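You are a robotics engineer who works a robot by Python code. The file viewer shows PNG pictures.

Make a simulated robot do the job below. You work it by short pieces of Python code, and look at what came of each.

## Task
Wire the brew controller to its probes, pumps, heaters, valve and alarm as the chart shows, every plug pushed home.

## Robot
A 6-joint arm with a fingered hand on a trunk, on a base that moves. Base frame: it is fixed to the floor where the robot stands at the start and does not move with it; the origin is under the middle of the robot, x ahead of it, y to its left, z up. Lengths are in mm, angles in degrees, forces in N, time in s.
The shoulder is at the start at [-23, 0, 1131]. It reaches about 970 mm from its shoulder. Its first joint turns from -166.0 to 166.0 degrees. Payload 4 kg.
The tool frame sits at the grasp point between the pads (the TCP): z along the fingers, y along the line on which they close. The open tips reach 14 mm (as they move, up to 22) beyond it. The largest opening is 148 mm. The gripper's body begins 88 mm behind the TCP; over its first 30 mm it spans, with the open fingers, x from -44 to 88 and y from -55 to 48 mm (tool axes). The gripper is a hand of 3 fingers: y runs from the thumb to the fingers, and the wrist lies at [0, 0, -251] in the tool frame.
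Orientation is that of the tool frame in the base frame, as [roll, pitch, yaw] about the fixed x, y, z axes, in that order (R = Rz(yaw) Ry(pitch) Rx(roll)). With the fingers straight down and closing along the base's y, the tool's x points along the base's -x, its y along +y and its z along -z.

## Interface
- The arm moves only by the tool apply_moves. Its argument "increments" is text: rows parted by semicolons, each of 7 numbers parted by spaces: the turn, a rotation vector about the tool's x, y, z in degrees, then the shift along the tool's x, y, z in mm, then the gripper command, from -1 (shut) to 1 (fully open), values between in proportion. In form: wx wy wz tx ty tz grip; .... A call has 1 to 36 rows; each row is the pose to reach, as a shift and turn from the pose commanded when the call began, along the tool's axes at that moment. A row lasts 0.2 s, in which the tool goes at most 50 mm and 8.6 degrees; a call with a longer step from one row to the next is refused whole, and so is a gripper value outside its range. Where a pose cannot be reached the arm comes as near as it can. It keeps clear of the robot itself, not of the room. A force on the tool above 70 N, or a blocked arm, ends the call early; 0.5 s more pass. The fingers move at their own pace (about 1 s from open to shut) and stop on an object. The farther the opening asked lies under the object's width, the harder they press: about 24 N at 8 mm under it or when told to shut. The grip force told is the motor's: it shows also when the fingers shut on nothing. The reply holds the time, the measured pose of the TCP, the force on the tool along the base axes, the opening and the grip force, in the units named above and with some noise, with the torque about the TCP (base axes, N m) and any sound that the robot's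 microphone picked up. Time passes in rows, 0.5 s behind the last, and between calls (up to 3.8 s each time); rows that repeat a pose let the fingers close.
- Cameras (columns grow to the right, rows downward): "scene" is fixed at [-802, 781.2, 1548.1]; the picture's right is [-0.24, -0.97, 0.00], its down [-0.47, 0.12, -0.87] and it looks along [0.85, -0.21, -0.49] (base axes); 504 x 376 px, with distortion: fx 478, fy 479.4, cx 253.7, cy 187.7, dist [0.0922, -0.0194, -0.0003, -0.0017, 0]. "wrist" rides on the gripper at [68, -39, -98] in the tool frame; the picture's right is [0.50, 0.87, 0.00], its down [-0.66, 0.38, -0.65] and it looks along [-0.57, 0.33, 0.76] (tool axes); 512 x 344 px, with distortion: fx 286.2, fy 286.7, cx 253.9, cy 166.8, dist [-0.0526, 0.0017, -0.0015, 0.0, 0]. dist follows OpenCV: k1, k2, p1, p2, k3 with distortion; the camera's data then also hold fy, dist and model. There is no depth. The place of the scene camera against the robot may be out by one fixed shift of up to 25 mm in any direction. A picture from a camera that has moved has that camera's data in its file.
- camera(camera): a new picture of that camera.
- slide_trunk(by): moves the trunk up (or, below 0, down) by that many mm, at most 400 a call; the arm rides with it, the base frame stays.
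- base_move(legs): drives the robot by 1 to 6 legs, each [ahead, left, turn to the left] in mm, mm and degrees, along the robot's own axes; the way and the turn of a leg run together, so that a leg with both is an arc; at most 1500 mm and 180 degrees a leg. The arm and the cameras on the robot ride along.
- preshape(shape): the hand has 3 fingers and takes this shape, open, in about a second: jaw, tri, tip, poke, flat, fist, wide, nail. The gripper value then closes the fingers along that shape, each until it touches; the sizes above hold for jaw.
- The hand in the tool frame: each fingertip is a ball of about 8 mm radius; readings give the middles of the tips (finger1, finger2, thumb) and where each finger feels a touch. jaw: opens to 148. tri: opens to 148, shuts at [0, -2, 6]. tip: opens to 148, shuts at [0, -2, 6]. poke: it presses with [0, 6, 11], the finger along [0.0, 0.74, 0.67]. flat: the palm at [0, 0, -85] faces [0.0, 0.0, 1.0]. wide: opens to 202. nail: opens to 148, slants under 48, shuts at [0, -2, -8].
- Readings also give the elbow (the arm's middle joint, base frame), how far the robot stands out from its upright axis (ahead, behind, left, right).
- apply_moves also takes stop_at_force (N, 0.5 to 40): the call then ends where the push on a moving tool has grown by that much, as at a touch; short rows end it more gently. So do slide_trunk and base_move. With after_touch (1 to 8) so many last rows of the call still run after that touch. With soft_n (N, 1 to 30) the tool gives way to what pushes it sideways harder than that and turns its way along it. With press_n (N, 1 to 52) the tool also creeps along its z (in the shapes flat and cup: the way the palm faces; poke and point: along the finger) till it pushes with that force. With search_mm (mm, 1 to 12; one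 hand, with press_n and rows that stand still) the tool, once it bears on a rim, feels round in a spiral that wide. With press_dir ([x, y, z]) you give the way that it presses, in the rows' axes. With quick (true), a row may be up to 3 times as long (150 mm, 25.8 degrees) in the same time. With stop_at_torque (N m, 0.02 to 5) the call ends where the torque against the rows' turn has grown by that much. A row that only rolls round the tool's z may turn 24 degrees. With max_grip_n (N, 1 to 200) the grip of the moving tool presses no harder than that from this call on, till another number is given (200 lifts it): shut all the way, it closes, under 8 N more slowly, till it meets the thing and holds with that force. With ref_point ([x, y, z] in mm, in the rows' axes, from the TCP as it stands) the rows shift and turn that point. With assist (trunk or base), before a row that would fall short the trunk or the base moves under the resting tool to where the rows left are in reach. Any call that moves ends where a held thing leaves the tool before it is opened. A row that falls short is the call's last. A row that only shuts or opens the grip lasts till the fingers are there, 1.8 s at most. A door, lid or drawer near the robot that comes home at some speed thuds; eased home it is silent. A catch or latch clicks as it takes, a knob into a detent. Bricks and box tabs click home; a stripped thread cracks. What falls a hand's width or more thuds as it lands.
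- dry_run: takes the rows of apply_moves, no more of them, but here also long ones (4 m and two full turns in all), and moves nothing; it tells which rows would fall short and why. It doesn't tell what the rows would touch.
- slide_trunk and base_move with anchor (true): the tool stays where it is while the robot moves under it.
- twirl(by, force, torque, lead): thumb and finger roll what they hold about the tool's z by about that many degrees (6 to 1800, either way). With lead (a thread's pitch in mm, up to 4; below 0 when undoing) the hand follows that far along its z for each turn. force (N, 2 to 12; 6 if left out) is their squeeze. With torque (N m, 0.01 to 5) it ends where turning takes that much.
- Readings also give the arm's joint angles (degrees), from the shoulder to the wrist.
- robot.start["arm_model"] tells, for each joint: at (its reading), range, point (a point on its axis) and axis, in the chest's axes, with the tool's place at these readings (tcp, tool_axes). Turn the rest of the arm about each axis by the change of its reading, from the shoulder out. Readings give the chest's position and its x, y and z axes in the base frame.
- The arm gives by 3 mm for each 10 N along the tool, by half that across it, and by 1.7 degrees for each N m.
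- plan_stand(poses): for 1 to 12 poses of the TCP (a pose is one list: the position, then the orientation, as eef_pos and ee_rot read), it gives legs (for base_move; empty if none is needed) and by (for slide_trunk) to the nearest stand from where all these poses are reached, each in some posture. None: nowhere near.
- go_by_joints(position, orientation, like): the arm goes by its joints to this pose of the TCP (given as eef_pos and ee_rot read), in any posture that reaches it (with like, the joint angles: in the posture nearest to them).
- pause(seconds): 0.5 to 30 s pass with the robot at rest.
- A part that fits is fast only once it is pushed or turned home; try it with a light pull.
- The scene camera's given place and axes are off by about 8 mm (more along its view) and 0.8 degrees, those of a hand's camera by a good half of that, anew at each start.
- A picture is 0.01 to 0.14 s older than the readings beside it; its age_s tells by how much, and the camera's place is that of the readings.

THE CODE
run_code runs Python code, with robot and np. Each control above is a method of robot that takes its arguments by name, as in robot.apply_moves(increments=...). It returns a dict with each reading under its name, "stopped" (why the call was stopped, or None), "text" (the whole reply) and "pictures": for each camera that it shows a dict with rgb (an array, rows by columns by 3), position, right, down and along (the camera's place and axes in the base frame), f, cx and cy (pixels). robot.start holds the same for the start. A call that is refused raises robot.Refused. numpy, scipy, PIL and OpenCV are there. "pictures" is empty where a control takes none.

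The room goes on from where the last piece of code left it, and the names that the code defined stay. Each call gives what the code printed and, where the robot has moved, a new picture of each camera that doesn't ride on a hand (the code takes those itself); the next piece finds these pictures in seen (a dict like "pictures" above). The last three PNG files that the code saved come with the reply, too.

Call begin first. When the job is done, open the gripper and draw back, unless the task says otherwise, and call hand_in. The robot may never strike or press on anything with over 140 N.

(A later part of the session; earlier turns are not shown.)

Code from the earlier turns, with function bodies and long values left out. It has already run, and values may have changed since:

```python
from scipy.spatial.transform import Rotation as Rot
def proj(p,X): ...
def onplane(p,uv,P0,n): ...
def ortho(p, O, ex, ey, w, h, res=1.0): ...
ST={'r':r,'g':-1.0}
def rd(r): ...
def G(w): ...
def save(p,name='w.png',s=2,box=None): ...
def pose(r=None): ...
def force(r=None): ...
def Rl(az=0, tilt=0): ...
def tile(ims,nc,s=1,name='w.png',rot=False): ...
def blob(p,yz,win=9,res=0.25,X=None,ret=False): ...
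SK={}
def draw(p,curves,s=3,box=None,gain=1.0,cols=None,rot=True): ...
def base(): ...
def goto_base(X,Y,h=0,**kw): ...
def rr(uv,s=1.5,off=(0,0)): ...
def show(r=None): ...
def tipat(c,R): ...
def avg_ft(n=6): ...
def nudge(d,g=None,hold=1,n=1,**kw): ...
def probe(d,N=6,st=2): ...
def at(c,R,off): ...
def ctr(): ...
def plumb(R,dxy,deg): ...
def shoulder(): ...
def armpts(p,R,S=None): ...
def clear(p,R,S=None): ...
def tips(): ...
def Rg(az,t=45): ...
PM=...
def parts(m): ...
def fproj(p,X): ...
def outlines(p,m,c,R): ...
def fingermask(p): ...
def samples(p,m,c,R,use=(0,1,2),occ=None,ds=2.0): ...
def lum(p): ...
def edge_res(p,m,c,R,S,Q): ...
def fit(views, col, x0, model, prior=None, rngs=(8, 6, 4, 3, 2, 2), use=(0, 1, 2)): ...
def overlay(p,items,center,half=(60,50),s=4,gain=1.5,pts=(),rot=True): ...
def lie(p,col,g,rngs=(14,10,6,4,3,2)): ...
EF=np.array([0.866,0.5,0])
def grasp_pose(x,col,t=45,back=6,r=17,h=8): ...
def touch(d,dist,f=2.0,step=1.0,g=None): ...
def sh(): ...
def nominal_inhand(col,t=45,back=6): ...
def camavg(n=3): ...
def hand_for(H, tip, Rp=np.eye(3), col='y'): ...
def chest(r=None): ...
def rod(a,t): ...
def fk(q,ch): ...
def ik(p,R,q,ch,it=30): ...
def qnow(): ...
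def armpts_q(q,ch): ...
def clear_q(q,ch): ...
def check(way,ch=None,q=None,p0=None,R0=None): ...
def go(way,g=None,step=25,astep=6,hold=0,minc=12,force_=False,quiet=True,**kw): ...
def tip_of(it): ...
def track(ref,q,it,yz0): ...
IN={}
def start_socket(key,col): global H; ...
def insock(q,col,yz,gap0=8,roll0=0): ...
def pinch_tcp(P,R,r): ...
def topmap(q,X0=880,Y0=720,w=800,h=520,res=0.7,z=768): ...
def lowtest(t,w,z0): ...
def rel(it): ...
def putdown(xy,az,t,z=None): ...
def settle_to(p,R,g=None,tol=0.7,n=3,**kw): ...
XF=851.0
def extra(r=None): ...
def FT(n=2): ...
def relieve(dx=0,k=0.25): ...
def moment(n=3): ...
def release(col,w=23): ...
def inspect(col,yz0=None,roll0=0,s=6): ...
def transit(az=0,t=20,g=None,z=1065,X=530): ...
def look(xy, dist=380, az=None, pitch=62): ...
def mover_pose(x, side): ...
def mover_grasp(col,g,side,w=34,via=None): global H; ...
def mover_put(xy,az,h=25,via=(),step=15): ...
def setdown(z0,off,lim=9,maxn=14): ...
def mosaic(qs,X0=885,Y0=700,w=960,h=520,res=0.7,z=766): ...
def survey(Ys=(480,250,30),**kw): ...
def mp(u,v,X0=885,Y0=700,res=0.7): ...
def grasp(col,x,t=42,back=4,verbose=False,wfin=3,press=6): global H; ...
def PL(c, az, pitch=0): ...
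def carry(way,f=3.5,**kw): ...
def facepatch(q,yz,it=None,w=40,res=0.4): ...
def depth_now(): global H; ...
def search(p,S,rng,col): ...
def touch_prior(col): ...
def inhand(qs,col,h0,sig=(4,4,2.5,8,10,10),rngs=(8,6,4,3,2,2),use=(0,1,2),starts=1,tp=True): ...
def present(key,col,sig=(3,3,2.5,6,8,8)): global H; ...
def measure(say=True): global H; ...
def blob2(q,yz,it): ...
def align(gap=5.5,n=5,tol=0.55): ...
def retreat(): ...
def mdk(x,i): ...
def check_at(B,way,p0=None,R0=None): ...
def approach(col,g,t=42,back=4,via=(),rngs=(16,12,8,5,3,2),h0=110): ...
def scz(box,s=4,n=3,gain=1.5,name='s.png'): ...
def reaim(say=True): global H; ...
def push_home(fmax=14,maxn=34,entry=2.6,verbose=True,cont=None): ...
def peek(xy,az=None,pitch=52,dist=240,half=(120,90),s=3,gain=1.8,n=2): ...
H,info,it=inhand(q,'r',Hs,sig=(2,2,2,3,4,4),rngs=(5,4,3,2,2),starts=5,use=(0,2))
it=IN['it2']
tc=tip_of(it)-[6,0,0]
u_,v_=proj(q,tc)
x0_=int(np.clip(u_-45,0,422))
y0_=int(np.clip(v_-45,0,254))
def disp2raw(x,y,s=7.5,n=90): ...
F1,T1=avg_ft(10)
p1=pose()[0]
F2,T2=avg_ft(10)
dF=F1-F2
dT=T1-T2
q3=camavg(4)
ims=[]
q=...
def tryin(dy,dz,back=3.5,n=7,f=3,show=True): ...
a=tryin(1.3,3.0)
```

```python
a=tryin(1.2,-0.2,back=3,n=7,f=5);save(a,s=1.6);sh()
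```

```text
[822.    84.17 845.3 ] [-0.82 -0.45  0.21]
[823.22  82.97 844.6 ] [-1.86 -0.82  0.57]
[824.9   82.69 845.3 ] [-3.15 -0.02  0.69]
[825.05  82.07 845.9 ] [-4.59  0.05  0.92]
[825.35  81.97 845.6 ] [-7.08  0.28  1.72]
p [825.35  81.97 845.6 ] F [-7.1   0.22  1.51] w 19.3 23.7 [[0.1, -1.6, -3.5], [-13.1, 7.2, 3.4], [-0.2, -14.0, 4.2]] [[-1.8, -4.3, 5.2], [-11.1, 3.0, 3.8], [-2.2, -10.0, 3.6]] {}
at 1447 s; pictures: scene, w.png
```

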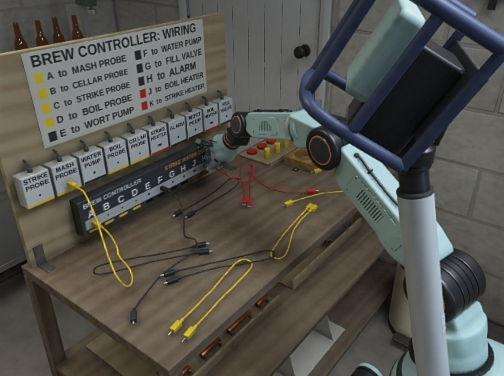

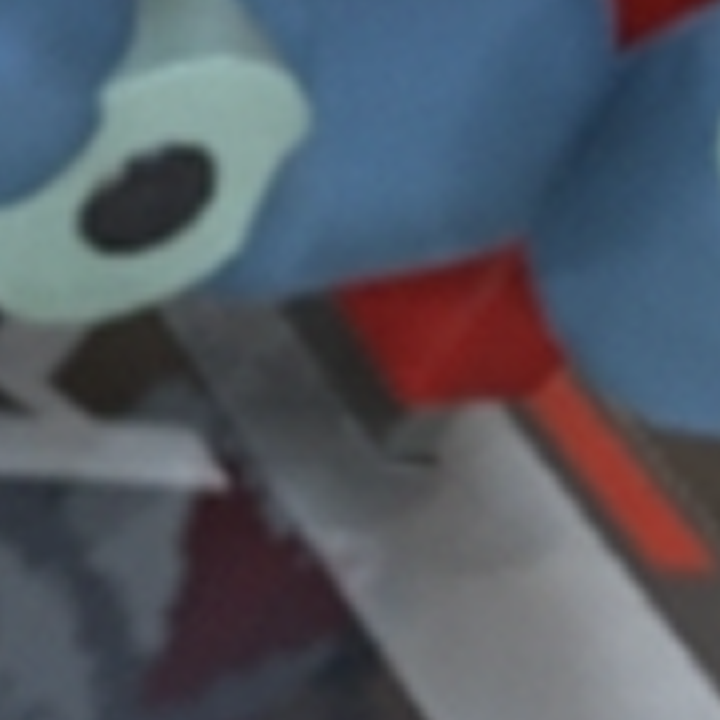

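```python
_dn=depth_now
def depth_now():
    g,i=_dn();return g-IN.get('goff',0),i
IN['goff']=2.0
IN['hole']=np.array([82.8,831.8])
g=push_home(cont=3.1,maxn=16);print(g);sh()
gap,inl=depth_now();print(gap,inl);t=tip_of(IN['it2'])-[6,0,0];save(np.hstack([overlay(IN['q2'],[IN['it2']],t,(45,45),5,gain=2),overlay(IN['q2'],[],t,(45,45),5,gain=2)]),s=1.5)
```

```text
4.9 F[-7.7  0.7  1.9] M[ 16. -27.] 
 5.2 F[-10.7   0.8   1.8] M[ 24. -44.] 
 5.7 F[-13.7   0.2   2.4] M[ 30. -26.]  gap 4.6 (0.79)
 5.2 F[-13.   -1.2   2.2] M[ 6. 14.]  gap 4.6 (0.90)
 5.4 F[-14.1  -0.4   2.5] M[ 36. -28.]  gap 4.6 (0.83)
 6.0 F[-13.8  -2.    1.9] M[-28.   9.]  gap 5.8 (0.87)
 6.0 F[-14.1  -0.7   2.4] M[16.  2.]  gap 5.8 (0.90)
 6.0 F[-14.4  -0.3   3.8] M[36. -2.]  gap 5.8 (0.71)
 6.3 F[-15.2  -1.    3. ] M[-1. 25.]  gap 5.6 (0.83)
 6.2 F[-14.4  -0.3   2.3] M[-30.   4.]  gap 5.7 (0.89)
 6.3 F[-14.5  -0.5   2.7] M[-17.  -3.]  gap 5.7 (0.90)
 6.1 F[-14.6  -0.1   3.3] M[-10.  -1.]  gap 5.9 (0.77)
 6.0 F[-13.2  -1.3   3.5] M[15. -8.]  gap 5.9 (0.82)
 6.4 F[-14.9  -1.6   3.3] M[2. 6.]  gap 5.7 (0.86)
 6.4 F[-14.2  -0.2   2.6] M[  1. -20.]  gap 5.7 (0.82)
 6.5 F[-14.4  -0.5   2.8] M[-35. -19.] 
5.741050311394247
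p [828.72  84.05 848.1 ] F [-14.28  -0.45   2.89] w 19.5 24.2 [[-1.7, -3.0, -4.0], [-12.9, 7.2, 3.9], [0.1, -13.7, 3.0]] [[-4.5, -4.6, 3.5], [-11.1, 3.0, 4.1], [-1.9, -10.0, 4.5]] {}
5.707032078630618 1.0
at 1478 s; pictures: scene, w.png
```

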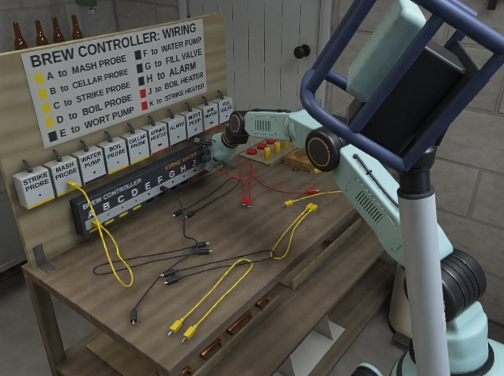

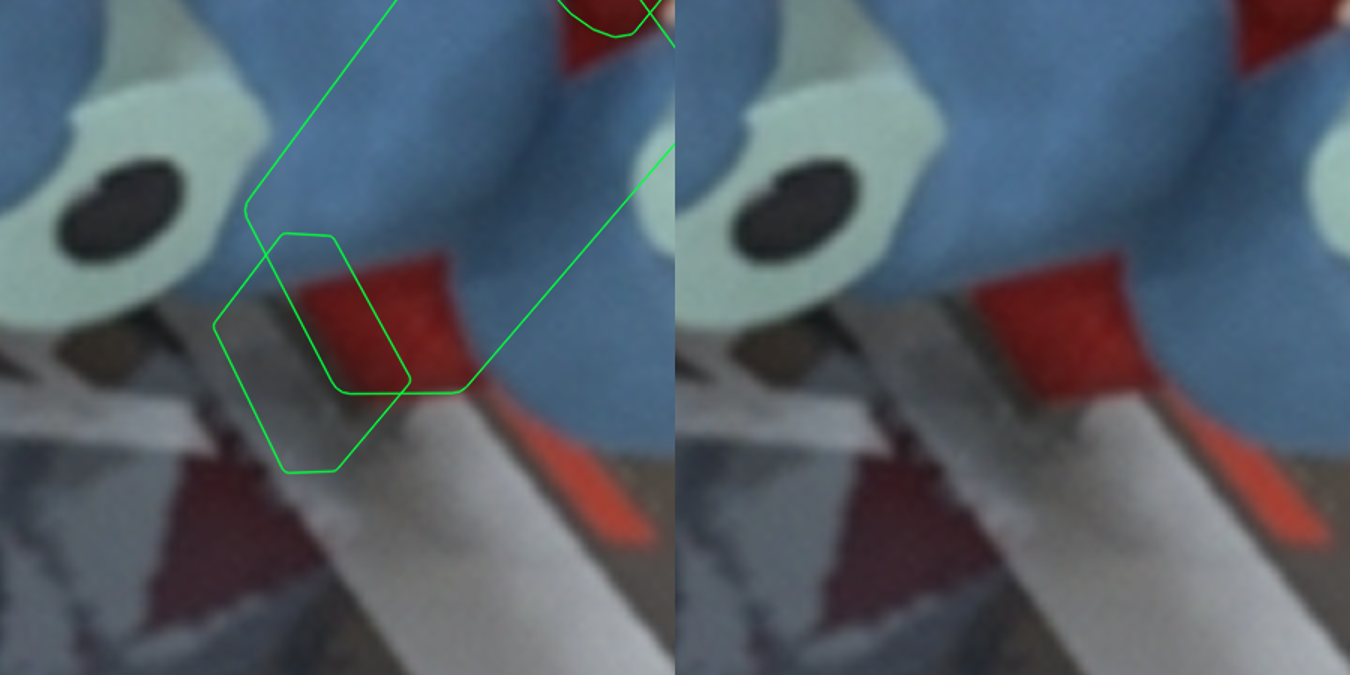

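```python
nudge([0,0,0],g=-1,hold=2);sh()
for i in range(9):
    nudge([0.9,0,-0.25 if force()[2]<0.25*-force()[0] else 0.1],hold=1);F_,T_=avg_ft(2)
    print(pose()[0],F_.round(1),ST['r']['grip_width'],ST['r']['grip_force'],extra() or '')
    if F_[0]<-22: break
gap,inl=depth_now();print(gap,inl);sh();t=tip_of(IN['it2'])-[6,0,0];save(np.hstack([overlay(IN['q2'],[IN['it2']],t,(60,60),4,gain=2),overlay(IN['q2'],[],t,(60,60),4,gain=2)]),s=1.4)
```

```text
p [828.73  83.91 848.1 ] F [-13.94  -0.42   2.78] w 19.6 23.8 [[-1.7, -3.0, -4.0], [-12.9, 7.2, 3.9], [0.1, -13.7, 3.0]] [[-4.4, -4.9, 3.6], [-11.1, 2.8, 3.6], [-2.8, -9.7, 3.4]] {}
[829.53  83.8  847.9 ] [-15.6  -1.2   3.9] 19.7 23.7 
[830.06  84.65 848.2 ] [-16.4   0.4   4.1] 19.8 24.0 
[836.19  83.1  843.8 ] [-5.   0.7  1.1] 3.2 15.1 
[835.56  84.09 845.2 ] [-2.5  0.5  0.4] 61.7 23.8 
[835.79  83.91 844.9 ] [-3.8  0.1  0.6] 59.6 23.9 
[838.12  83.   846.2 ] [-7.5 -0.5  0.7] 61.5 24.4 
[838.12  83.   846.2 ] [-7.3 -0.6  0.5] 58.1 24.2 
[836.73  82.17 846.4 ] [-11.   -0.7   0.7] 61.8 23.5 
[836.91  81.91 846.1 ] [-11.7  -0.4   1. ] 55.8 24.3 
numpy/_core/fromnumeric.py:3860: RuntimeWarning: Mean of empty slice.
  return _methods._mean(a, axis=axis, dtype=dtype,
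numpy/_core/_methods.py:144: RuntimeWarning: invalid value encountered in scalar divide
  ret = ret.dtype.type(ret / rcount)
-2.649813892972702 0.0
p [836.91  81.91 846.1 ] F [-11.79  -0.39   0.85] w 55.8 24.3 [[-21.8, -20.0, -17.7], [15.7, -7.4, -9.5], [0.7, -16.5, -1.3]] [None, [21.0, -5.6, -1.7], None] {}
at 1496 s; pictures: scene, w.png
```

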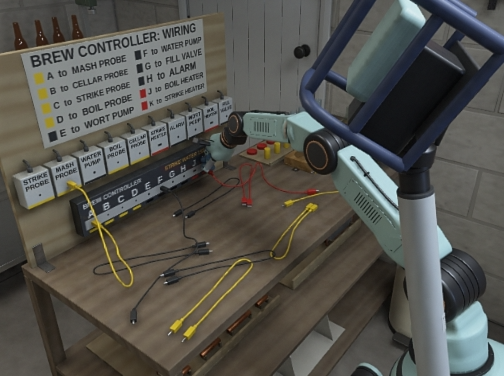

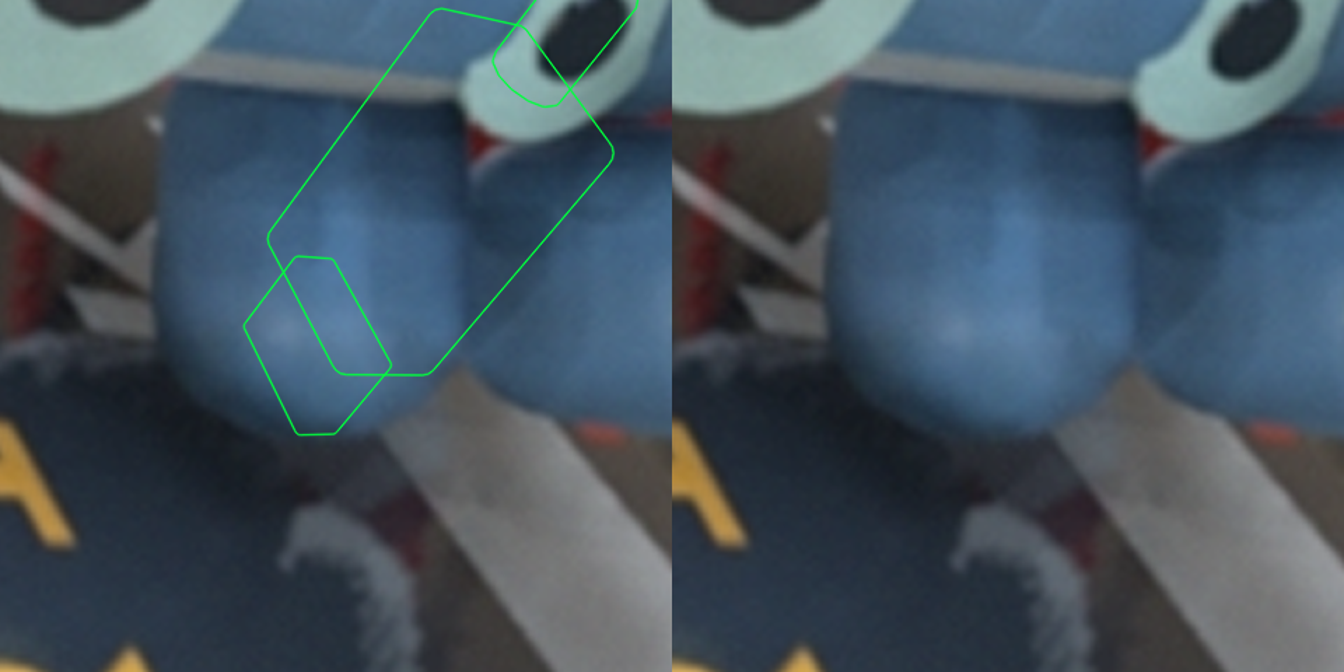

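```python
nudge([-6,0,4],n=3,hold=1);sh()
nudge([-6,0,18],n=5,hold=1);sh()
nudge([-14,0,6],n=2,hold=0);nudge([0,0,0],g=G(55),hold=5);sh()
q=camavg(3);save(overlay(q,[],np.array([XF-15,81,828]),(110,90),4,gain=1.8),s=1.2)
```

```text
p [835.31  83.27 848.5 ] F [ 0.3  0.4 -0.6] w 55.7 23.4 [[-21.2, -19.3, -17.8], [17.3, -4.6, -7.2], [0.7, -16.5, -1.3]] None {}
p [829.29  85.12 865.5 ] F [-0.59  0.71 -0.8 ] w 42.0 0.1 [[4.5, -0.5, 6.2], [-6.2, 4.7, 7.5], [0.0, -54.2, 6.0]] None {}
p [814.69  83.36 872.  ] F [-1.23 -0.18 -0.57] w 53.7 0.0 [[28.8, 16.3, 6.5], [-31.0, 18.4, 6.3], [0.5, -35.2, 6.2]] [[36.6, 15.6, 10.6], None, None] {}
at 1504 s; pictures: scene, w.png
```

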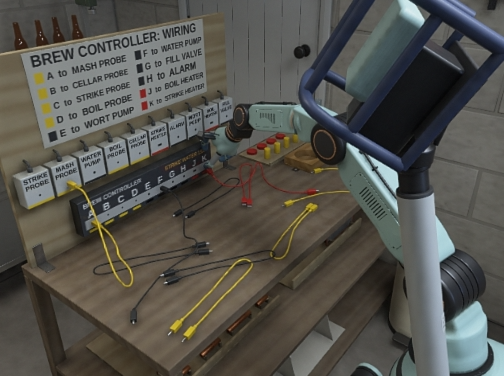

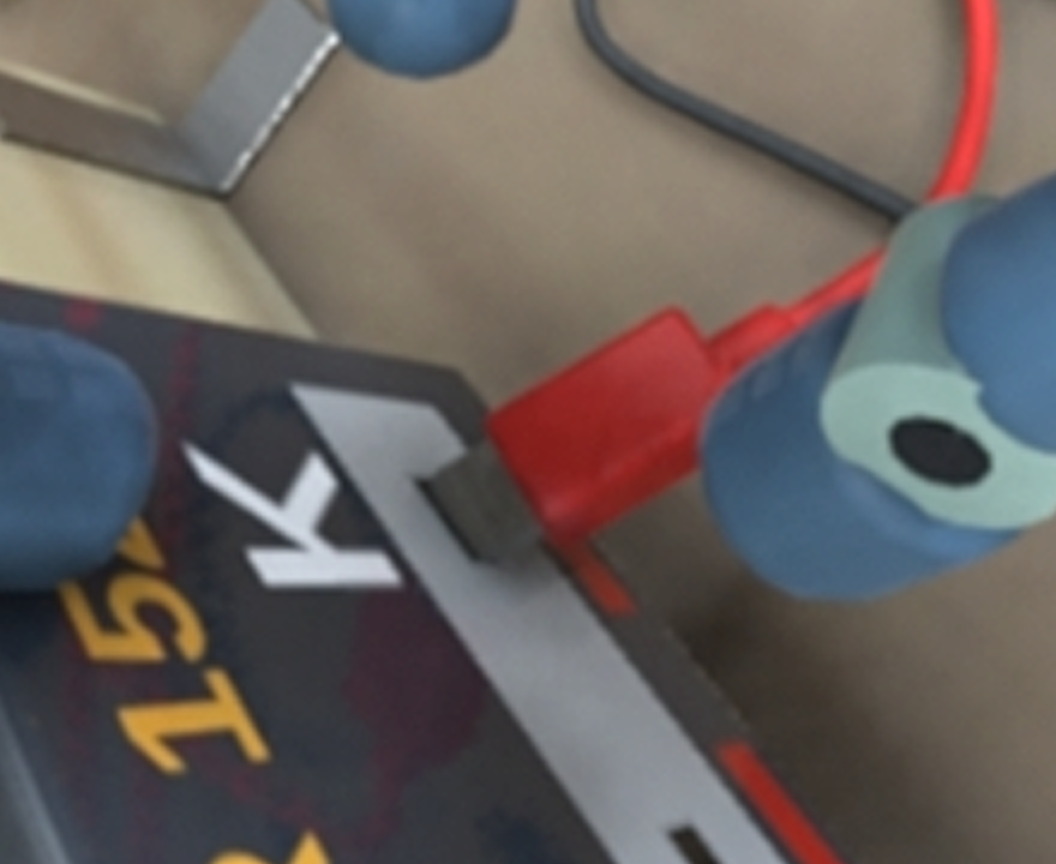

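```python
nudge([-12,0,4],n=2,hold=2);sh()
qa=camavg(3)
def lookat(P,dist,az,pitch,roll=0):
    R=Rl(az,49.2-pitch);al=R@np.array([-0.57,0.33,0.76]);al/=np.linalg.norm(al)
    R=Rot.from_rotvec(al*np.radians(roll)).as_matrix()@R
    return np.array(P,float)-al*dist-R@np.array([68,-39,-98]),R
for pitch in(10,15,20,25):
    p_,R_=lookat((XF,128,827.6),200,0,pitch);print(pitch,p_,check([(pose()[0]+[-60,20,30],pose()[1]),(p_,R_)]))
```

```text
p [803.83  83.5  876.  ] F [-0.18 -0.17  0.14] w 53.6 0.1 [[31.6, 18.7, 6.2], [-31.0, 18.4, 6.3], [0.5, -35.2, 6.2]] None {}
10 [776.66 127.62 835.54] {'air': 443, 'amber': 577, 'stout': 688, 'pale': 471, 'wheat': 372, 'panel': 57, 'table': 69, 'lim': 65, 'j6': 26, 'err': np.float64(0.1), 'q': array([ 13.,  29.,  70.,  20.,  31., -86.])}
15 [777.63 127.62 841.99] {'air': 442, 'amber': 577, 'stout': 688, 'pale': 471, 'wheat': 372, 'panel': 57, 'table': 78, 'lim': 59, 'j6': 26, 'err': np.float64(0.2), 'q': array([ 12.,  32.,  62.,  14.,  40., -80.])}
20 [779.17 127.62 848.33] {'air': 439, 'amber': 575, 'stout': 686, 'pale': 471, 'wheat': 372, 'panel': 52, 'table': 87, 'lim': 49, 'j6': 26, 'err': np.float64(0.3), 'q': array([ 12.,  35.,  52.,  11.,  51., -76.])}
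25 [781.25 127.62 854.51] {'air': 436, 'amber': 572, 'stout': 683, 'pale': 468, 'wheat': 370, 'panel': 46, 'table': 95, 'lim': 35, 'j6': 26, 'err': np.float64(0.3), 'q': array([ 12.,  41.,  37.,   8.,  64., -73.])}
at 1505 s; pictures: scene
```

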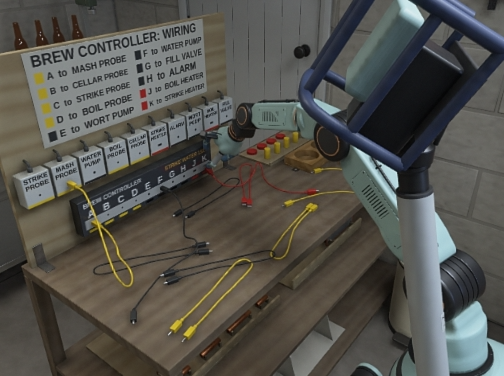

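```python
p,R=pose();p_,R_=lookat((XF,37,965),175,0,2);print(p_)
go([(p+[-50,0,60],R),(p_+[-40,0,0],R_),(p_,R_)],g=G(70),step=20,hold=3,stop_at_force=3,quiet=False)
q=camavg(8);print(q['position'])
o=ortho(q,[XF,37+14,965+9],[0,-1,0],[0,0,-1],28,18,0.04).astype(float)
save(np.hstack([np.clip(o*1.2,0,255),np.clip(o*5,0,255)]).astype(np.uint8),s=1)
```

```text
[801.26  36.64 961.69]
{'air': 383, 'amber': 523, 'stout': 630, 'pale': 425, 'wheat': 330, 'panel': 42, 'table': 121, 'lim': 45, 'j6': 31, 'err': np.float64(0.1), 'q': array([ 22.,  32.,  48.,  28.,  44., -92.])}
[683.17  39.33 972.46]
at 1514 s; pictures: scene, w.png
```

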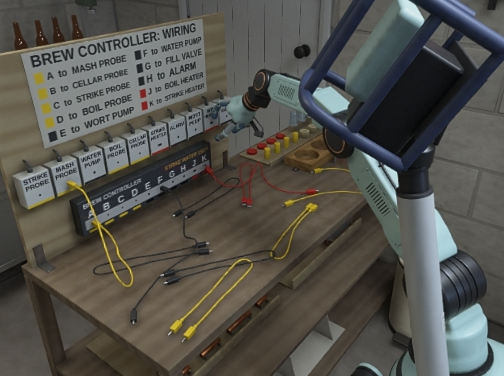

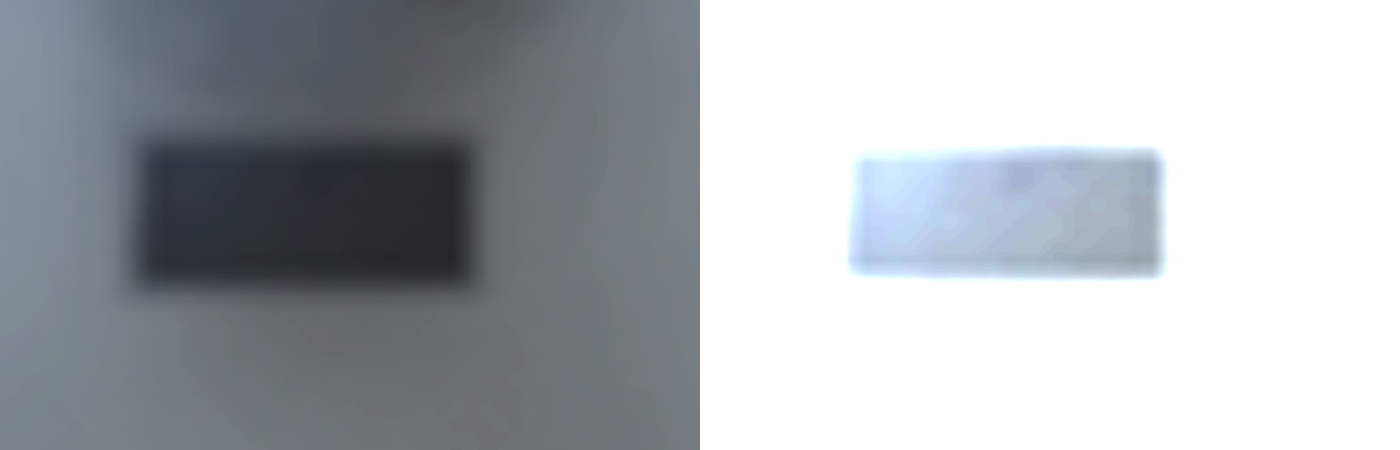

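```python
p,R=pose()
p_,R_=lookat((652,112,766),170,-40,24);print(p_)
go([(p+[-90,40,0],R),(p_+[0,0,90],R_),(p_,R_)],g=G(90),step=25,hold=3,stop_at_force=3,quiet=False)
q=camavg(8);print(q['position']);save(overlay(q,[],np.array([655,108,766]),(50,35),10,gain=1.8),s=1.1)
```

```text
[619.   139.23 779.54]
{'air': 397, 'amber': 535, 'stout': 643, 'pale': 435, 'wheat': 341, 'panel': 64, 'table': 19, 'lim': 51, 'j6': 30, 'err': np.float64(0.1), 'q': array([  5.,  17.,  96., -23.,  35.,  -8.])}
STOPPED: stopped in row 16: the force on the tool changed by as much as was asked; the commanded pose now lies on the row's line, as far along as the tool got
[537.71 209.42 839.7 ]
at 1528 s; pictures: scene, w.png
```

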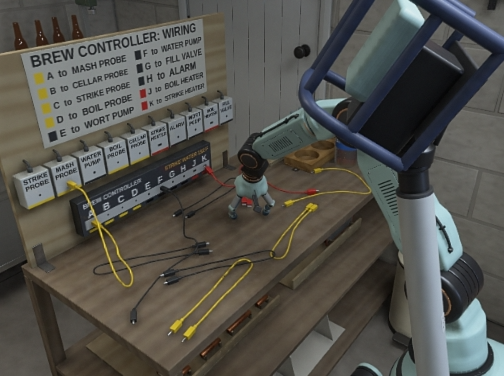

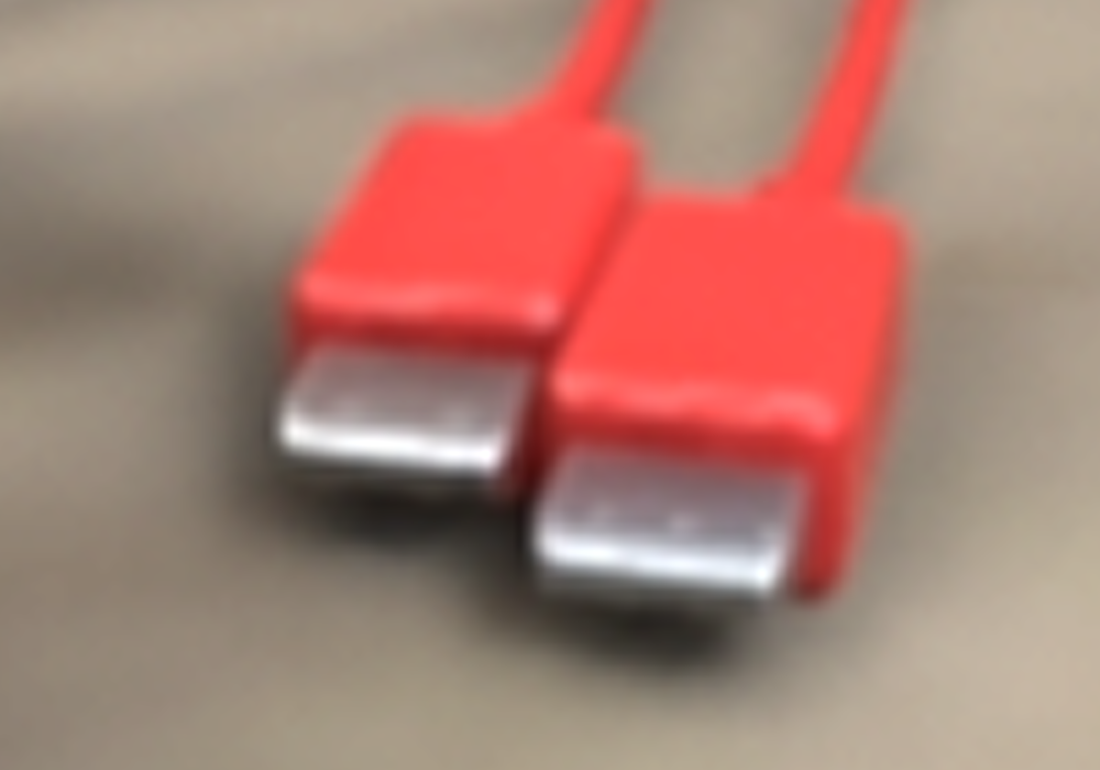

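```python
nudge([0,0,60],n=4)
R0=Rg(0,48)
p,R=pose()
go([((690,150,900),Rg(0,40))],g=G(55),step=30)
obs=[]
for P in((800,135,862),(805,150,850),(770,140,850),(730,128,850),(730,90,900),(795,110,885)):
    go([(P,R0)],g=G(55),step=15,hold=3,stop_at_force=3)
    q=camavg(3);b_=blob(q,SK['J']+[0,1],win=13);print(P,q['position'],b_)
    if b_ is not None: obs.append((q['position'],np.r_[XF,b_]))
def tri_rays(obs):
    A=0;B=0
    for o,P in obs:
        d=(P-o)/np.linalg.norm(P-o);M=np.eye(3)-np.outer(d,d);A=A+M;B=B+M@o
    X=np.linalg.solve(A,B);return X,[round(float(np.linalg.norm(np.cross((P-o)/np.linalg.norm(P-o),X-o))),2) for o,P in obs]
print(tri_rays(obs))
save(overlay(q,[],np.array([XF-15,100,828]),(120,100),4,gain=1.8),s=1)
```

```text
(800, 135, 862) [755.62 198.99 952.64] [127.79 825.3 ]
(805, 150, 850) [761.18 214.91 941.05] [128.87 828.06]
(770, 140, 850) [726.41 204.3  940.85] [128.47 828.1 ]
(730, 128, 850) [685.15 192.12 941.26] None
(730, 90, 900) [686.25 153.19 990.15] None
(795, 110, 885) [751.24 173.74 975.05] [128.98 828.48]
(array([850.21, 129.1 , 828.46]), [1.27, 0.42, 0.35, 0.66])
at 1552 s; pictures: scene, w.png
```

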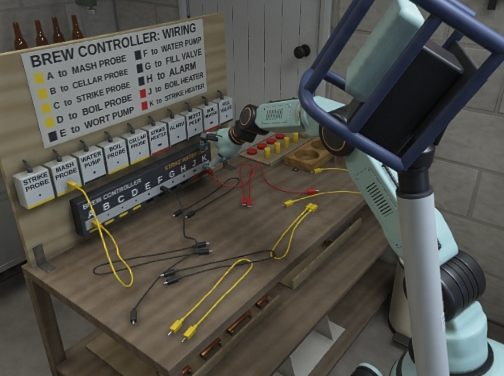

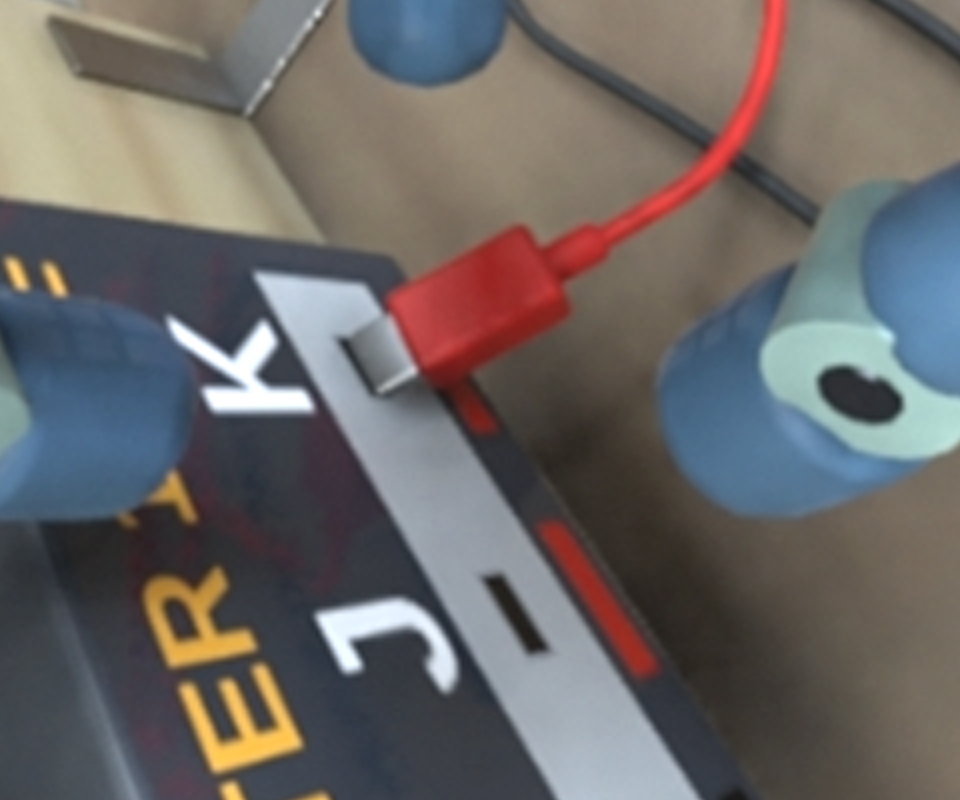

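```python
PM['r'].update(pl=9.0);IN['goff']=0
VS=[q]
for P,R_ in(((765,70,850),Rg(0,62)),((770,85,870),Rg(-35,45))):
    go([(P,R_)],g=G(80),step=15,hold=3,stop_at_force=3);VS.append(camavg(3))
def free_fit(VS,col,c0,ypr0,rngs=(12,9,6,4,3,2,2),sig=(6,6,6,15,15,15)):
    x0=np.r_[c0,ypr0].astype(float);n=len(VS)
    def md(x,i): return PM[col],x[:3]+x[6+3*i:9+3*i],Rot.from_euler('ZYX',x[3:6],degrees=True).as_matrix()
    X0=np.r_[x0,np.zeros(3*n)]
    x,info=fit(VS,col,X0,md,prior=lambda x:0.5*(x-X0)/np.r_[sig,np.ones(3*n)*0.7],rngs=rngs,use=(0,2))
    return x,info,md
xr,info,md_=free_fit(VS,'r',(833,81,815),(0,-35,0));print(xr.round(1),info)
tile([overlay(v,[md_(xr,i)],xr[:3],(55,50),4,gain=1.8) for i,v in enumerate(VS)],3)
```

```text
Traceback (most recent call last):
  File "code167", line 4, in <module>
    go([(P,R_)],g=G(80),step=15,hold=3,stop_at_force=3);VS.append(camavg(3))
    ~~^^^^^^^^^^^^^^^^^^^^^^^^^^^^^^^^^^^^^^^^^^^^^^^^^
  File "code66", line 31, in go
    if (bad or not t.startswith('every row')) and not force_: raise RuntimeError(str((w,t)))
                                                              ^^^^^^^^^^^^^^^^^^^^^^^^^^^^^^
RuntimeError: ({'air': 402, 'amber': 535, 'stout': 648, 'pale': 433, 'wheat': 330, 'panel': 53, 'table': 72, 'lim': 54, 'j6': 4, 'err': np.float64(0.1), 'q': array([  7.,  28.,  69., -35.,  34., 112.])}, "would fall short: row 1 (row 1: the arm can't take that pose from this posture; short by 16.0 mm and 25.0 degrees; another posture of the arm reaches the last pose; with assist the robot looks for a place from which the rows are in reach)")
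at 1555 s; pictures: scene
```

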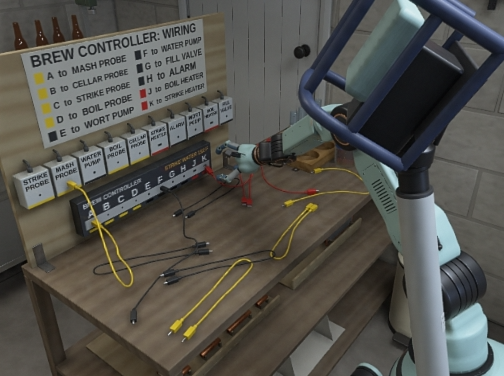

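```python
go([((790,70,835),Rg(12,65))],g=G(80),step=12,hold=3,stop_at_force=3,quiet=False);VS.append(camavg(3))
def free_fit(VS,col,c0,ypr0,rngs=(12,9,6,4,3,2,2),sig=(6,6,6,15,15,15)):
    x0=np.r_[c0,ypr0].astype(float);n=len(VS)
    def md(x,i): return PM[col],x[:3]+x[6+3*i:9+3*i],Rot.from_euler('ZYX',x[3:6],degrees=True).as_matrix()
    X0=np.r_[x0,np.zeros(3*n)]
    x,info=fit(VS,col,X0,md,prior=lambda x:0.5*(x-X0)/np.r_[sig,np.ones(3*n)*0.7],rngs=rngs,use=(0,2))
    return x,info,md
xr,info,md_=free_fit(VS,'r',(833,81,815),(0,-35,0));print(xr.round(1),info)
tile([overlay(v,[md_(xr,i)],xr[:3],(55,50),4,gain=1.8) for i,v in enumerate(VS)],3)
```

```text
{'air': 343, 'amber': 470, 'stout': 584, 'pale': 365, 'wheat': 261, 'panel': 61, 'table': 51, 'lim': 55, 'j6': 26, 'err': np.float64(0.0), 'q': array([ 24.,  33.,  80., 103.,  35., -56.])}
[828.1  85.3 821.3  -8.9 -26.2   1.1   1.2   1.    0.3  -0.7  -0.4  -0.3  -0.6  -0.6   0.1] {'n': 164, 'inl': 0.92, 'mad': 0.17, 'sd': array([0.64, 0.49, 0.74, 0.27, 1.06, 0.98, 0.52, 0.46, 0.57, 0.51, 0.43, 0.52, 0.52, 0.43, 0.52])}
at 1557 s; pictures: scene, w.png
```

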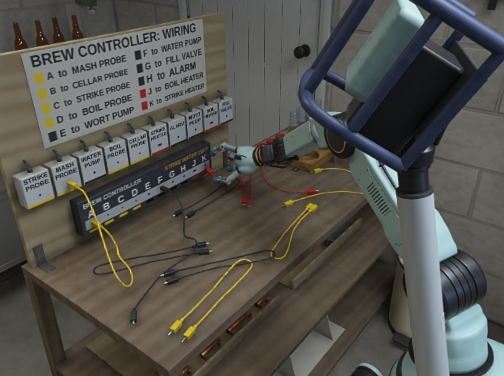

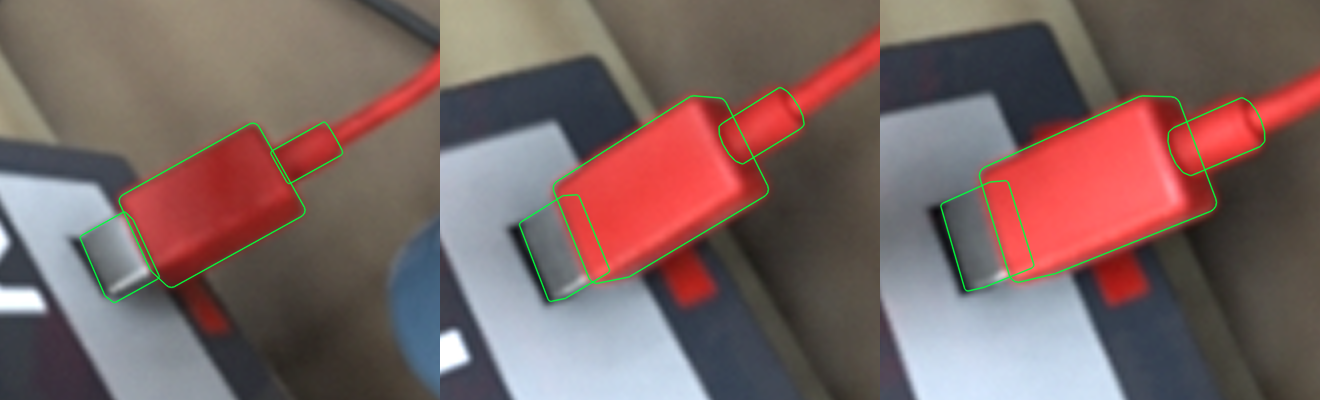

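```python
n=len(VS)
def md2(x,i):
    m=dict(PM['r'],L=x[6],W=x[7],H=x[8],bd=x[9],bl=x[10])
    return m,x[:3]+x[11+3*i:14+3*i],Rot.from_euler('ZYX',x[3:6],degrees=True).as_matrix()
X0=np.r_[xr[:6]+[2,-2,-3,0,0,0],27.5,16,11,6.5,10,np.zeros(9)]
for w in(0,1):
    def pr(x):
        m,c,R=md2(x,0);t=x[:3]+R[:,0]*(m['L']/2+9)
        return 0.5*np.r_[(x-X0)/np.r_[9,9,9,15,15,15,2,2,2,1,1,np.ones(9)*0.7],w*(t-[851.5,80.6,828.3])/1.0]
    x2,info=fit(VS,'r',X0,md2,prior=pr,rngs=(5,4,3,2,2),use=(0,2));m,c,R=md2(x2,0);print(x2.round(1),info['inl'],info['mad'],info['sd'][:11].round(2),'tip',x2[:3]+R[:,0]*(m['L']/2+9))
```

```text
[831.2  83.9 818.2  -8.6 -26.9   1.3  27.3  15.5  11.8   7.   10.    0.2   0.4  -0.3  -0.2  -0.3  -0.2  -0.   -0.1   0.5] 0.91 0.02 [1.31 0.72 1.33 0.3  1.11 1.24 0.77 0.25 0.44 0.13 1.  ] tip [851.15  80.83 828.44]
[831.4  83.8 818.1  -8.8 -26.6   1.1  27.4  15.5  11.8   7.   10.    0.1   0.4  -0.3  -0.2  -0.2  -0.2   0.   -0.1   0.5] 0.91 0.03 [0.65 0.46 0.74 0.29 1.07 1.19 0.62 0.2  0.44 0.12 1.  ] tip [851.44  80.68 828.25]
at 1557 s; pictures: none, as the robot has not moved
```

```python
PM['r'].update(L=27.3,W=15.5,H=11.8,bd=7.0,pl=9.0,pw=12,ph=4.5);PM['k'].update(H=11.8)
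c0=x2[:3];Rp=Rot.from_euler('ZYX',x2[3:6],degrees=True).as_matrix();it0=(PM['r'],c0,Rp)
dw=(PM['r']['W']-12.3)*1.155
def air_pose(c,Rp,col,t=46,back=4,h=1.8):
    m=PM[col];dw=(m['W']-12.3)*1.155;R=Rp@Rg(0,t);P=c+Rp@np.array([-m['L']/2+back,0,h])
    return P-R@(-0.5*(17+dw/2)*EF+np.array([0,0,6])),R
pg,R=air_pose(c0,Rp,'r');print(pg,check([(pg-25*R[:,2]+[0,0,10],R),(pg,R)]))
go([(pg-25*R[:,2]+[0,0,12],R)],g=G(50),step=8,astep=4,hold=3,stop_at_force=3)
go([(pg-8*R[:,2]+[0,0,6],R)],g=G(42),step=5,hold=3,stop_at_force=2)
q=camavg(3);xr,info,md_=free_fit([q],'r',c0,x2[3:6],rngs=(6,4,3,2,2),sig=(1.5,1.5,1.5,4,4,4));print(xr.round(1),info['inl']);it0=md_(xr,0);rel(it0)
save(overlay(q,[it0],it0[1],(90,70),4,gain=1.8),s=1.2)
```

```text
[819.15  85.42 826.18] {'air': 366, 'amber': 494, 'stout': 608, 'pale': 390, 'wheat': 286, 'panel': 35, 'table': 36, 'lim': -1, 'j6': 25, 'err': np.float64(0.1), 'q': array([  14.,   33.,   85.,  166.,   25., -104.])}
Traceback (most recent call last):
  File "code170", line 8, in <module>
    go([(pg-25*R[:,2]+[0,0,12],R)],g=G(50),step=8,astep=4,hold=3,stop_at_force=3)
    ~~^^^^^^^^^^^^^^^^^^^^^^^^^^^^^^^^^^^^^^^^^^^^^^^^^^^^^^^^^^^^^^^^^^^^^^^^^^^
  File "code66", line 31, in go
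    if (bad or not t.startswith('every row')) and not force_: raise RuntimeError(str((w,t)))
                                                              ^^^^^^^^^^^^^^^^^^^^^^^^^^^^^^
RuntimeError: ({'air': 366, 'amber': 494, 'stout': 608, 'pale': 390, 'wheat': 286, 'panel': 58, 'table': 52, 'lim': -1, 'j6': 26, 'err': np.float64(0.1), 'q': array([  14.,   29.,   91.,  165.,   26., -104.])}, 'every row is in reach')
at 1557 s; pictures: scene
```

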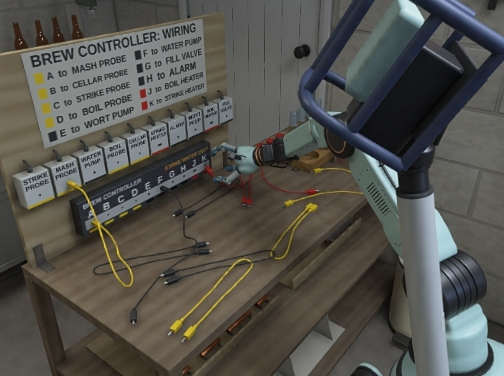

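```python
nudge([-15,0,8],n=2)
goto_base(35,350,anchor=True)
print(check([(pg-25*R[:,2]+[0,0,10],R),(pg,R)]))
go([(pg-25*R[:,2]+[0,0,12],R)],g=G(55),step=8,astep=4,hold=3,stop_at_force=3)
q=camavg(3);xr,info,md_=free_fit([q],'r',c0,x2[3:6],rngs=(8,6,4,3,2,2),sig=(2,2,2,4,4,4));print(xr.round(1),info['inl']);it0=md_(xr,0);rel(it0)
pg,R=air_pose(it0[1],it0[2],'r')
go([(pg-8*R[:,2]+[0,0,6],R)],g=G(42),step=5,hold=3,stop_at_force=2)
q=camavg(3);xr,info,md_=free_fit([q],'r',it0[1],x2[3:6],rngs=(6,4,3,2,2),sig=(1.5,1.5,1.5,4,4,4));print(xr.round(1),info['inl']);it0=md_(xr,0);rel(it0)
save(overlay(q,[it0],it0[1],(90,70),4,gain=1.8),s=1.2)
```

```text
base [ 31.68 348.87   0.05]
{'air': 364, 'amber': 494, 'stout': 607, 'pale': 391, 'wheat': 287, 'panel': 35, 'table': 36, 'lim': 20, 'j6': 25, 'err': np.float64(0.1), 'q': array([ 23.,  38.,  77., 143.,  26., -84.])}
[831.   82.7 818.6  -8.7 -26.6   1.7  -0.1  -0.1   0.1] 0.9
  tips [array([ 8.8,  0.1, 61.9]), array([-27.4, -31.2,  25. ]), array([-27. ,  29.8,  25. ])] touch [None, None, None] F [ 0.26 -0.14 -0.34] w 53.4 0.1
[832.   83.8 817.2  -8.8 -26.4   2.3   0.2   0.3  -0.3] 0.93
  tips [array([13. , -0.3, 41.2]), array([-16.9, -26.5,  10.7]), array([-17.3,  23.4,   9.7])] touch [None, None, None] F [-0.13 -0.17  0.08] w 41.0 0.0
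at 1564 s; pictures: scene, w.png
```

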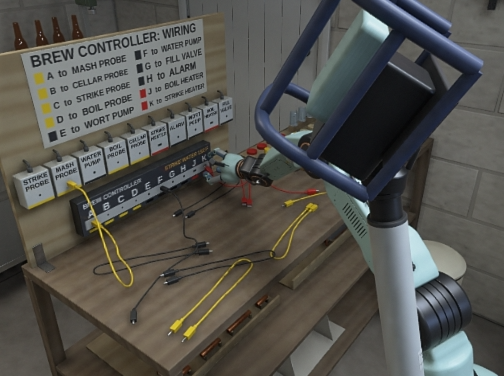

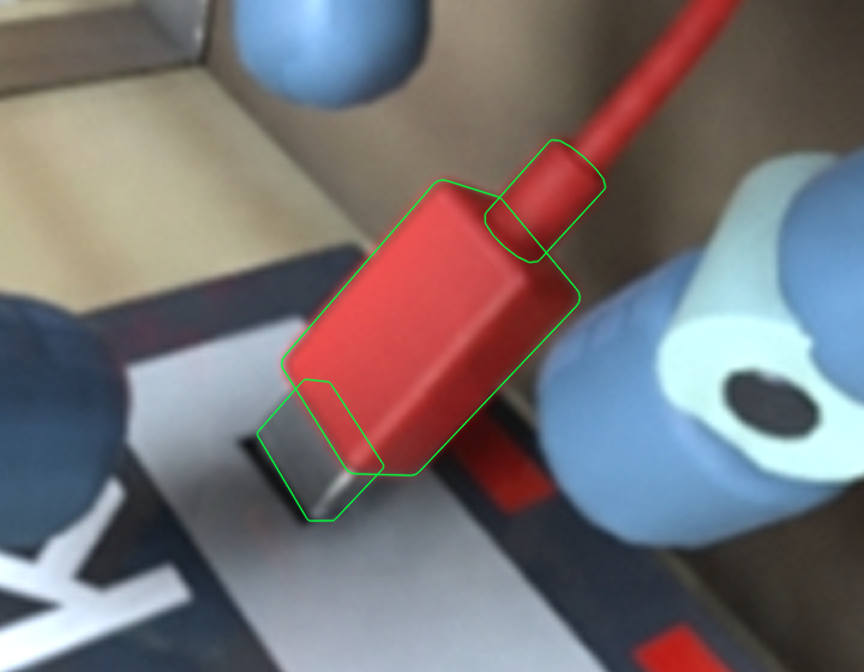

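```python
c1=(xr[:3]+c0)/2+[0,-0.2,0];Rp=it0[2];it0=(PM['r'],c1,Rp)
def side_mid():
    p,R=pose();t=np.array(ST['r']['fingertips']);return p+R@(t[1]+t[2])/2
def servo_mid(it,tgt,g=None,n=2):
    for i in range(n):
        ms=[]
        for k in range(2): rd(robot.pause(seconds=0.5));ms.append(side_mid())
        e=it[1]+it[2]@np.array(tgt)-np.mean(ms,0)
        if np.linalg.norm(e)<0.7: break
        nudge(e,n=max(1,int(np.linalg.norm(e)/3)),hold=2,stop_at_force=2)
pg,R=air_pose(c1,Rp,'r',h=0.5)
go([(pg,R)],g=G(27+dw),step=3,hold=3,stop_at_force=2);rel(it0)
servo_mid(it0,(-10.5,0,0));rel(it0)
nudge([0,0,0],g=G(22+dw),hold=3);rel(it0)
nudge([0,0,-0.5],g=G(18+dw),hold=3);rel(it0)
q=camavg(2);save(overlay(q,[it0],it0[1],(90,70),4,gain=1.8),s=1.2)
```

```text
tips [array([14. ,  0.3, 24.2]), array([-10.4, -21. ,  -0.4]), array([-10. ,  19.8,  -1.2])] touch [None, None, None] F [ 0.24  0.45 -0.06] w 30.3 0.2
  tips [array([14.4,  3. , 25.5]), array([-10.1, -18.3,   0.9]), array([-9.7, 22.5,  0. ])] touch [None, None, None] F [ 0.08  0.07 -0.1 ] w 30.3 0.1
  tips [array([12. ,  2.3, 23.5]), array([ -8.5, -14. ,   1.8]), array([-8.6, 20.1,  1.3])] touch [None, None, None] F [ 0.13  0.07 -0.08] w 24.6 0.1
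  tips [array([ 9.5,  2.4, 20.9]), array([ -8.7, -13.3,   1.9]), array([-8.3, 17.9,  2.1])] touch [None, None, None] F [-0.19 -0.2   0.22] w 21.1 0.1
at 1571 s; pictures: scene, w.png
```

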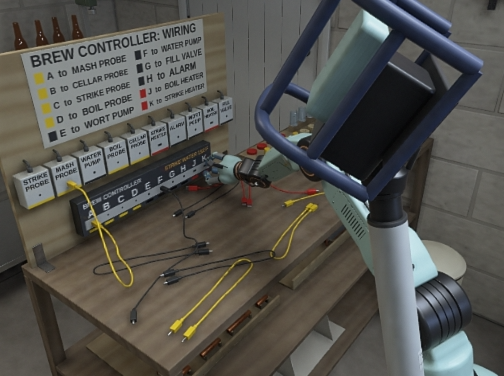

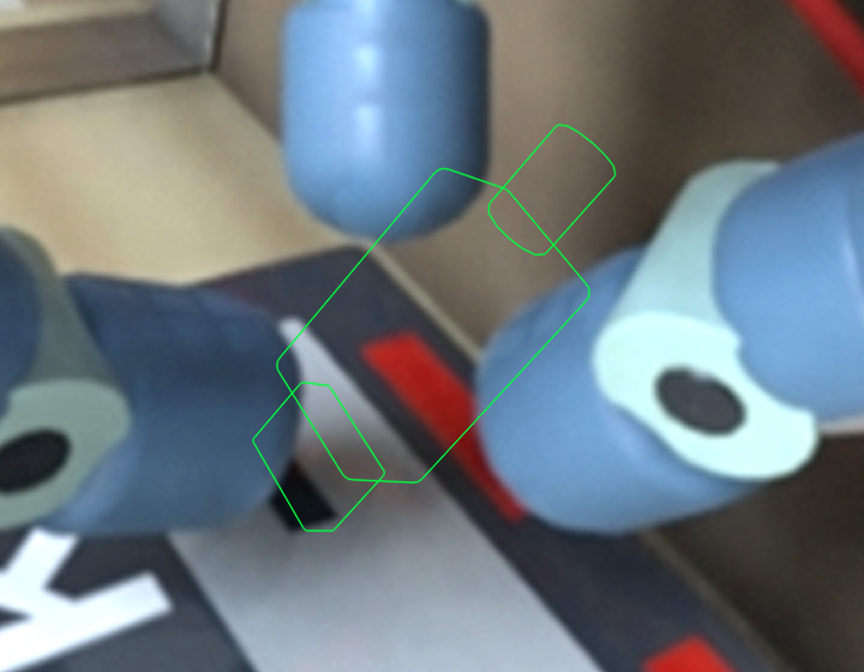

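```python
p,R=pose();go([(p+[-25,0,25],R),(p+[-90,0,90],Rg(0,45))],g=G(40),step=12,stop_at_force=3)
goto_base(60,230)
q1,a1=peek((760,80),az=0,dist=290,pitch=45,half=(170,120),s=3)
save(a1,s=1.2)
```

```text
base [ 57.29 229.42   0.05]
at 1586 s; pictures: scene, w.png
```

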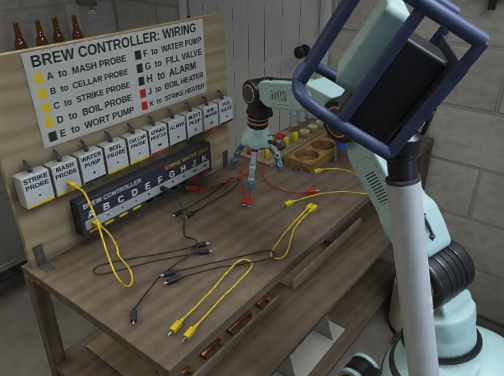

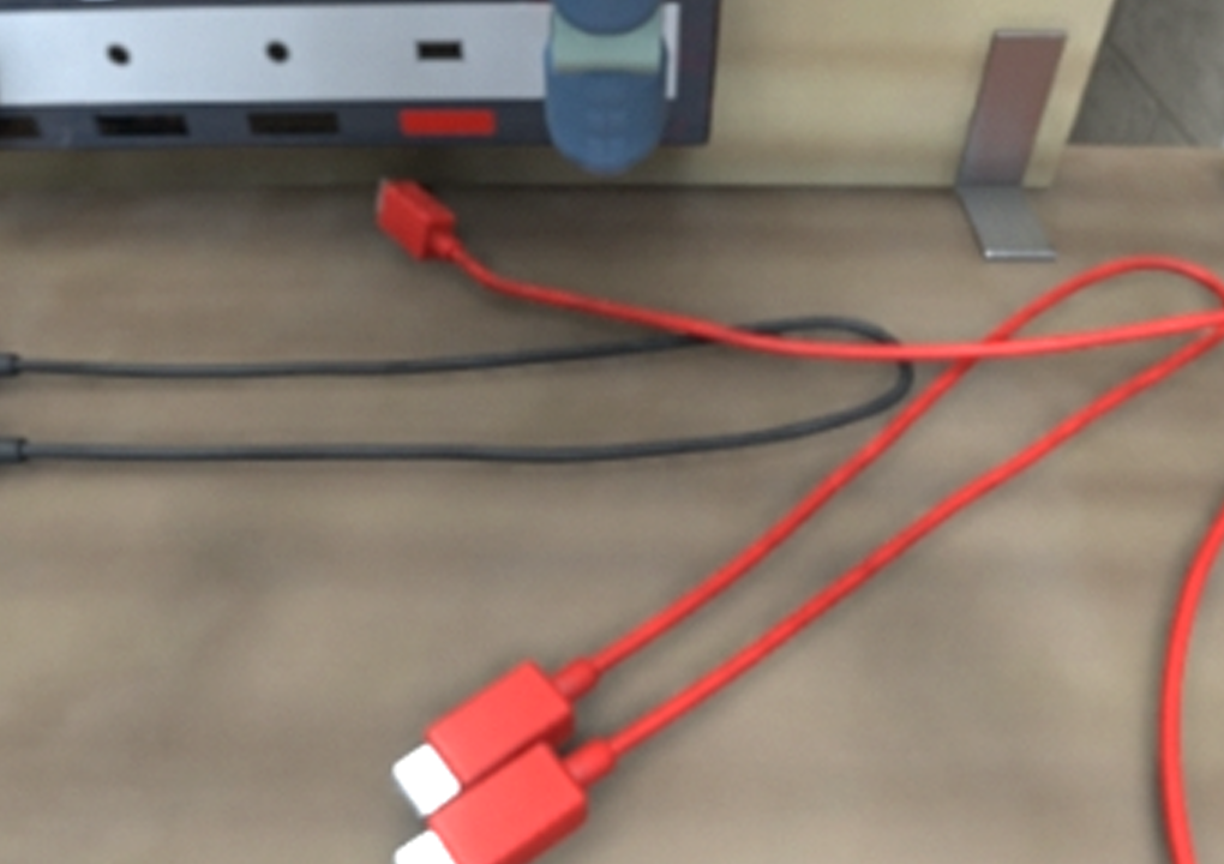

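```python
go([((560,230,1000),Rg(0,20))],step=35)
goto_base(40,120);QS=survey(Ys=(330,110,-110))
```

```text
base [ 41.34 119.08  -0.15]
at 1602 s; pictures: scene, o.png
```

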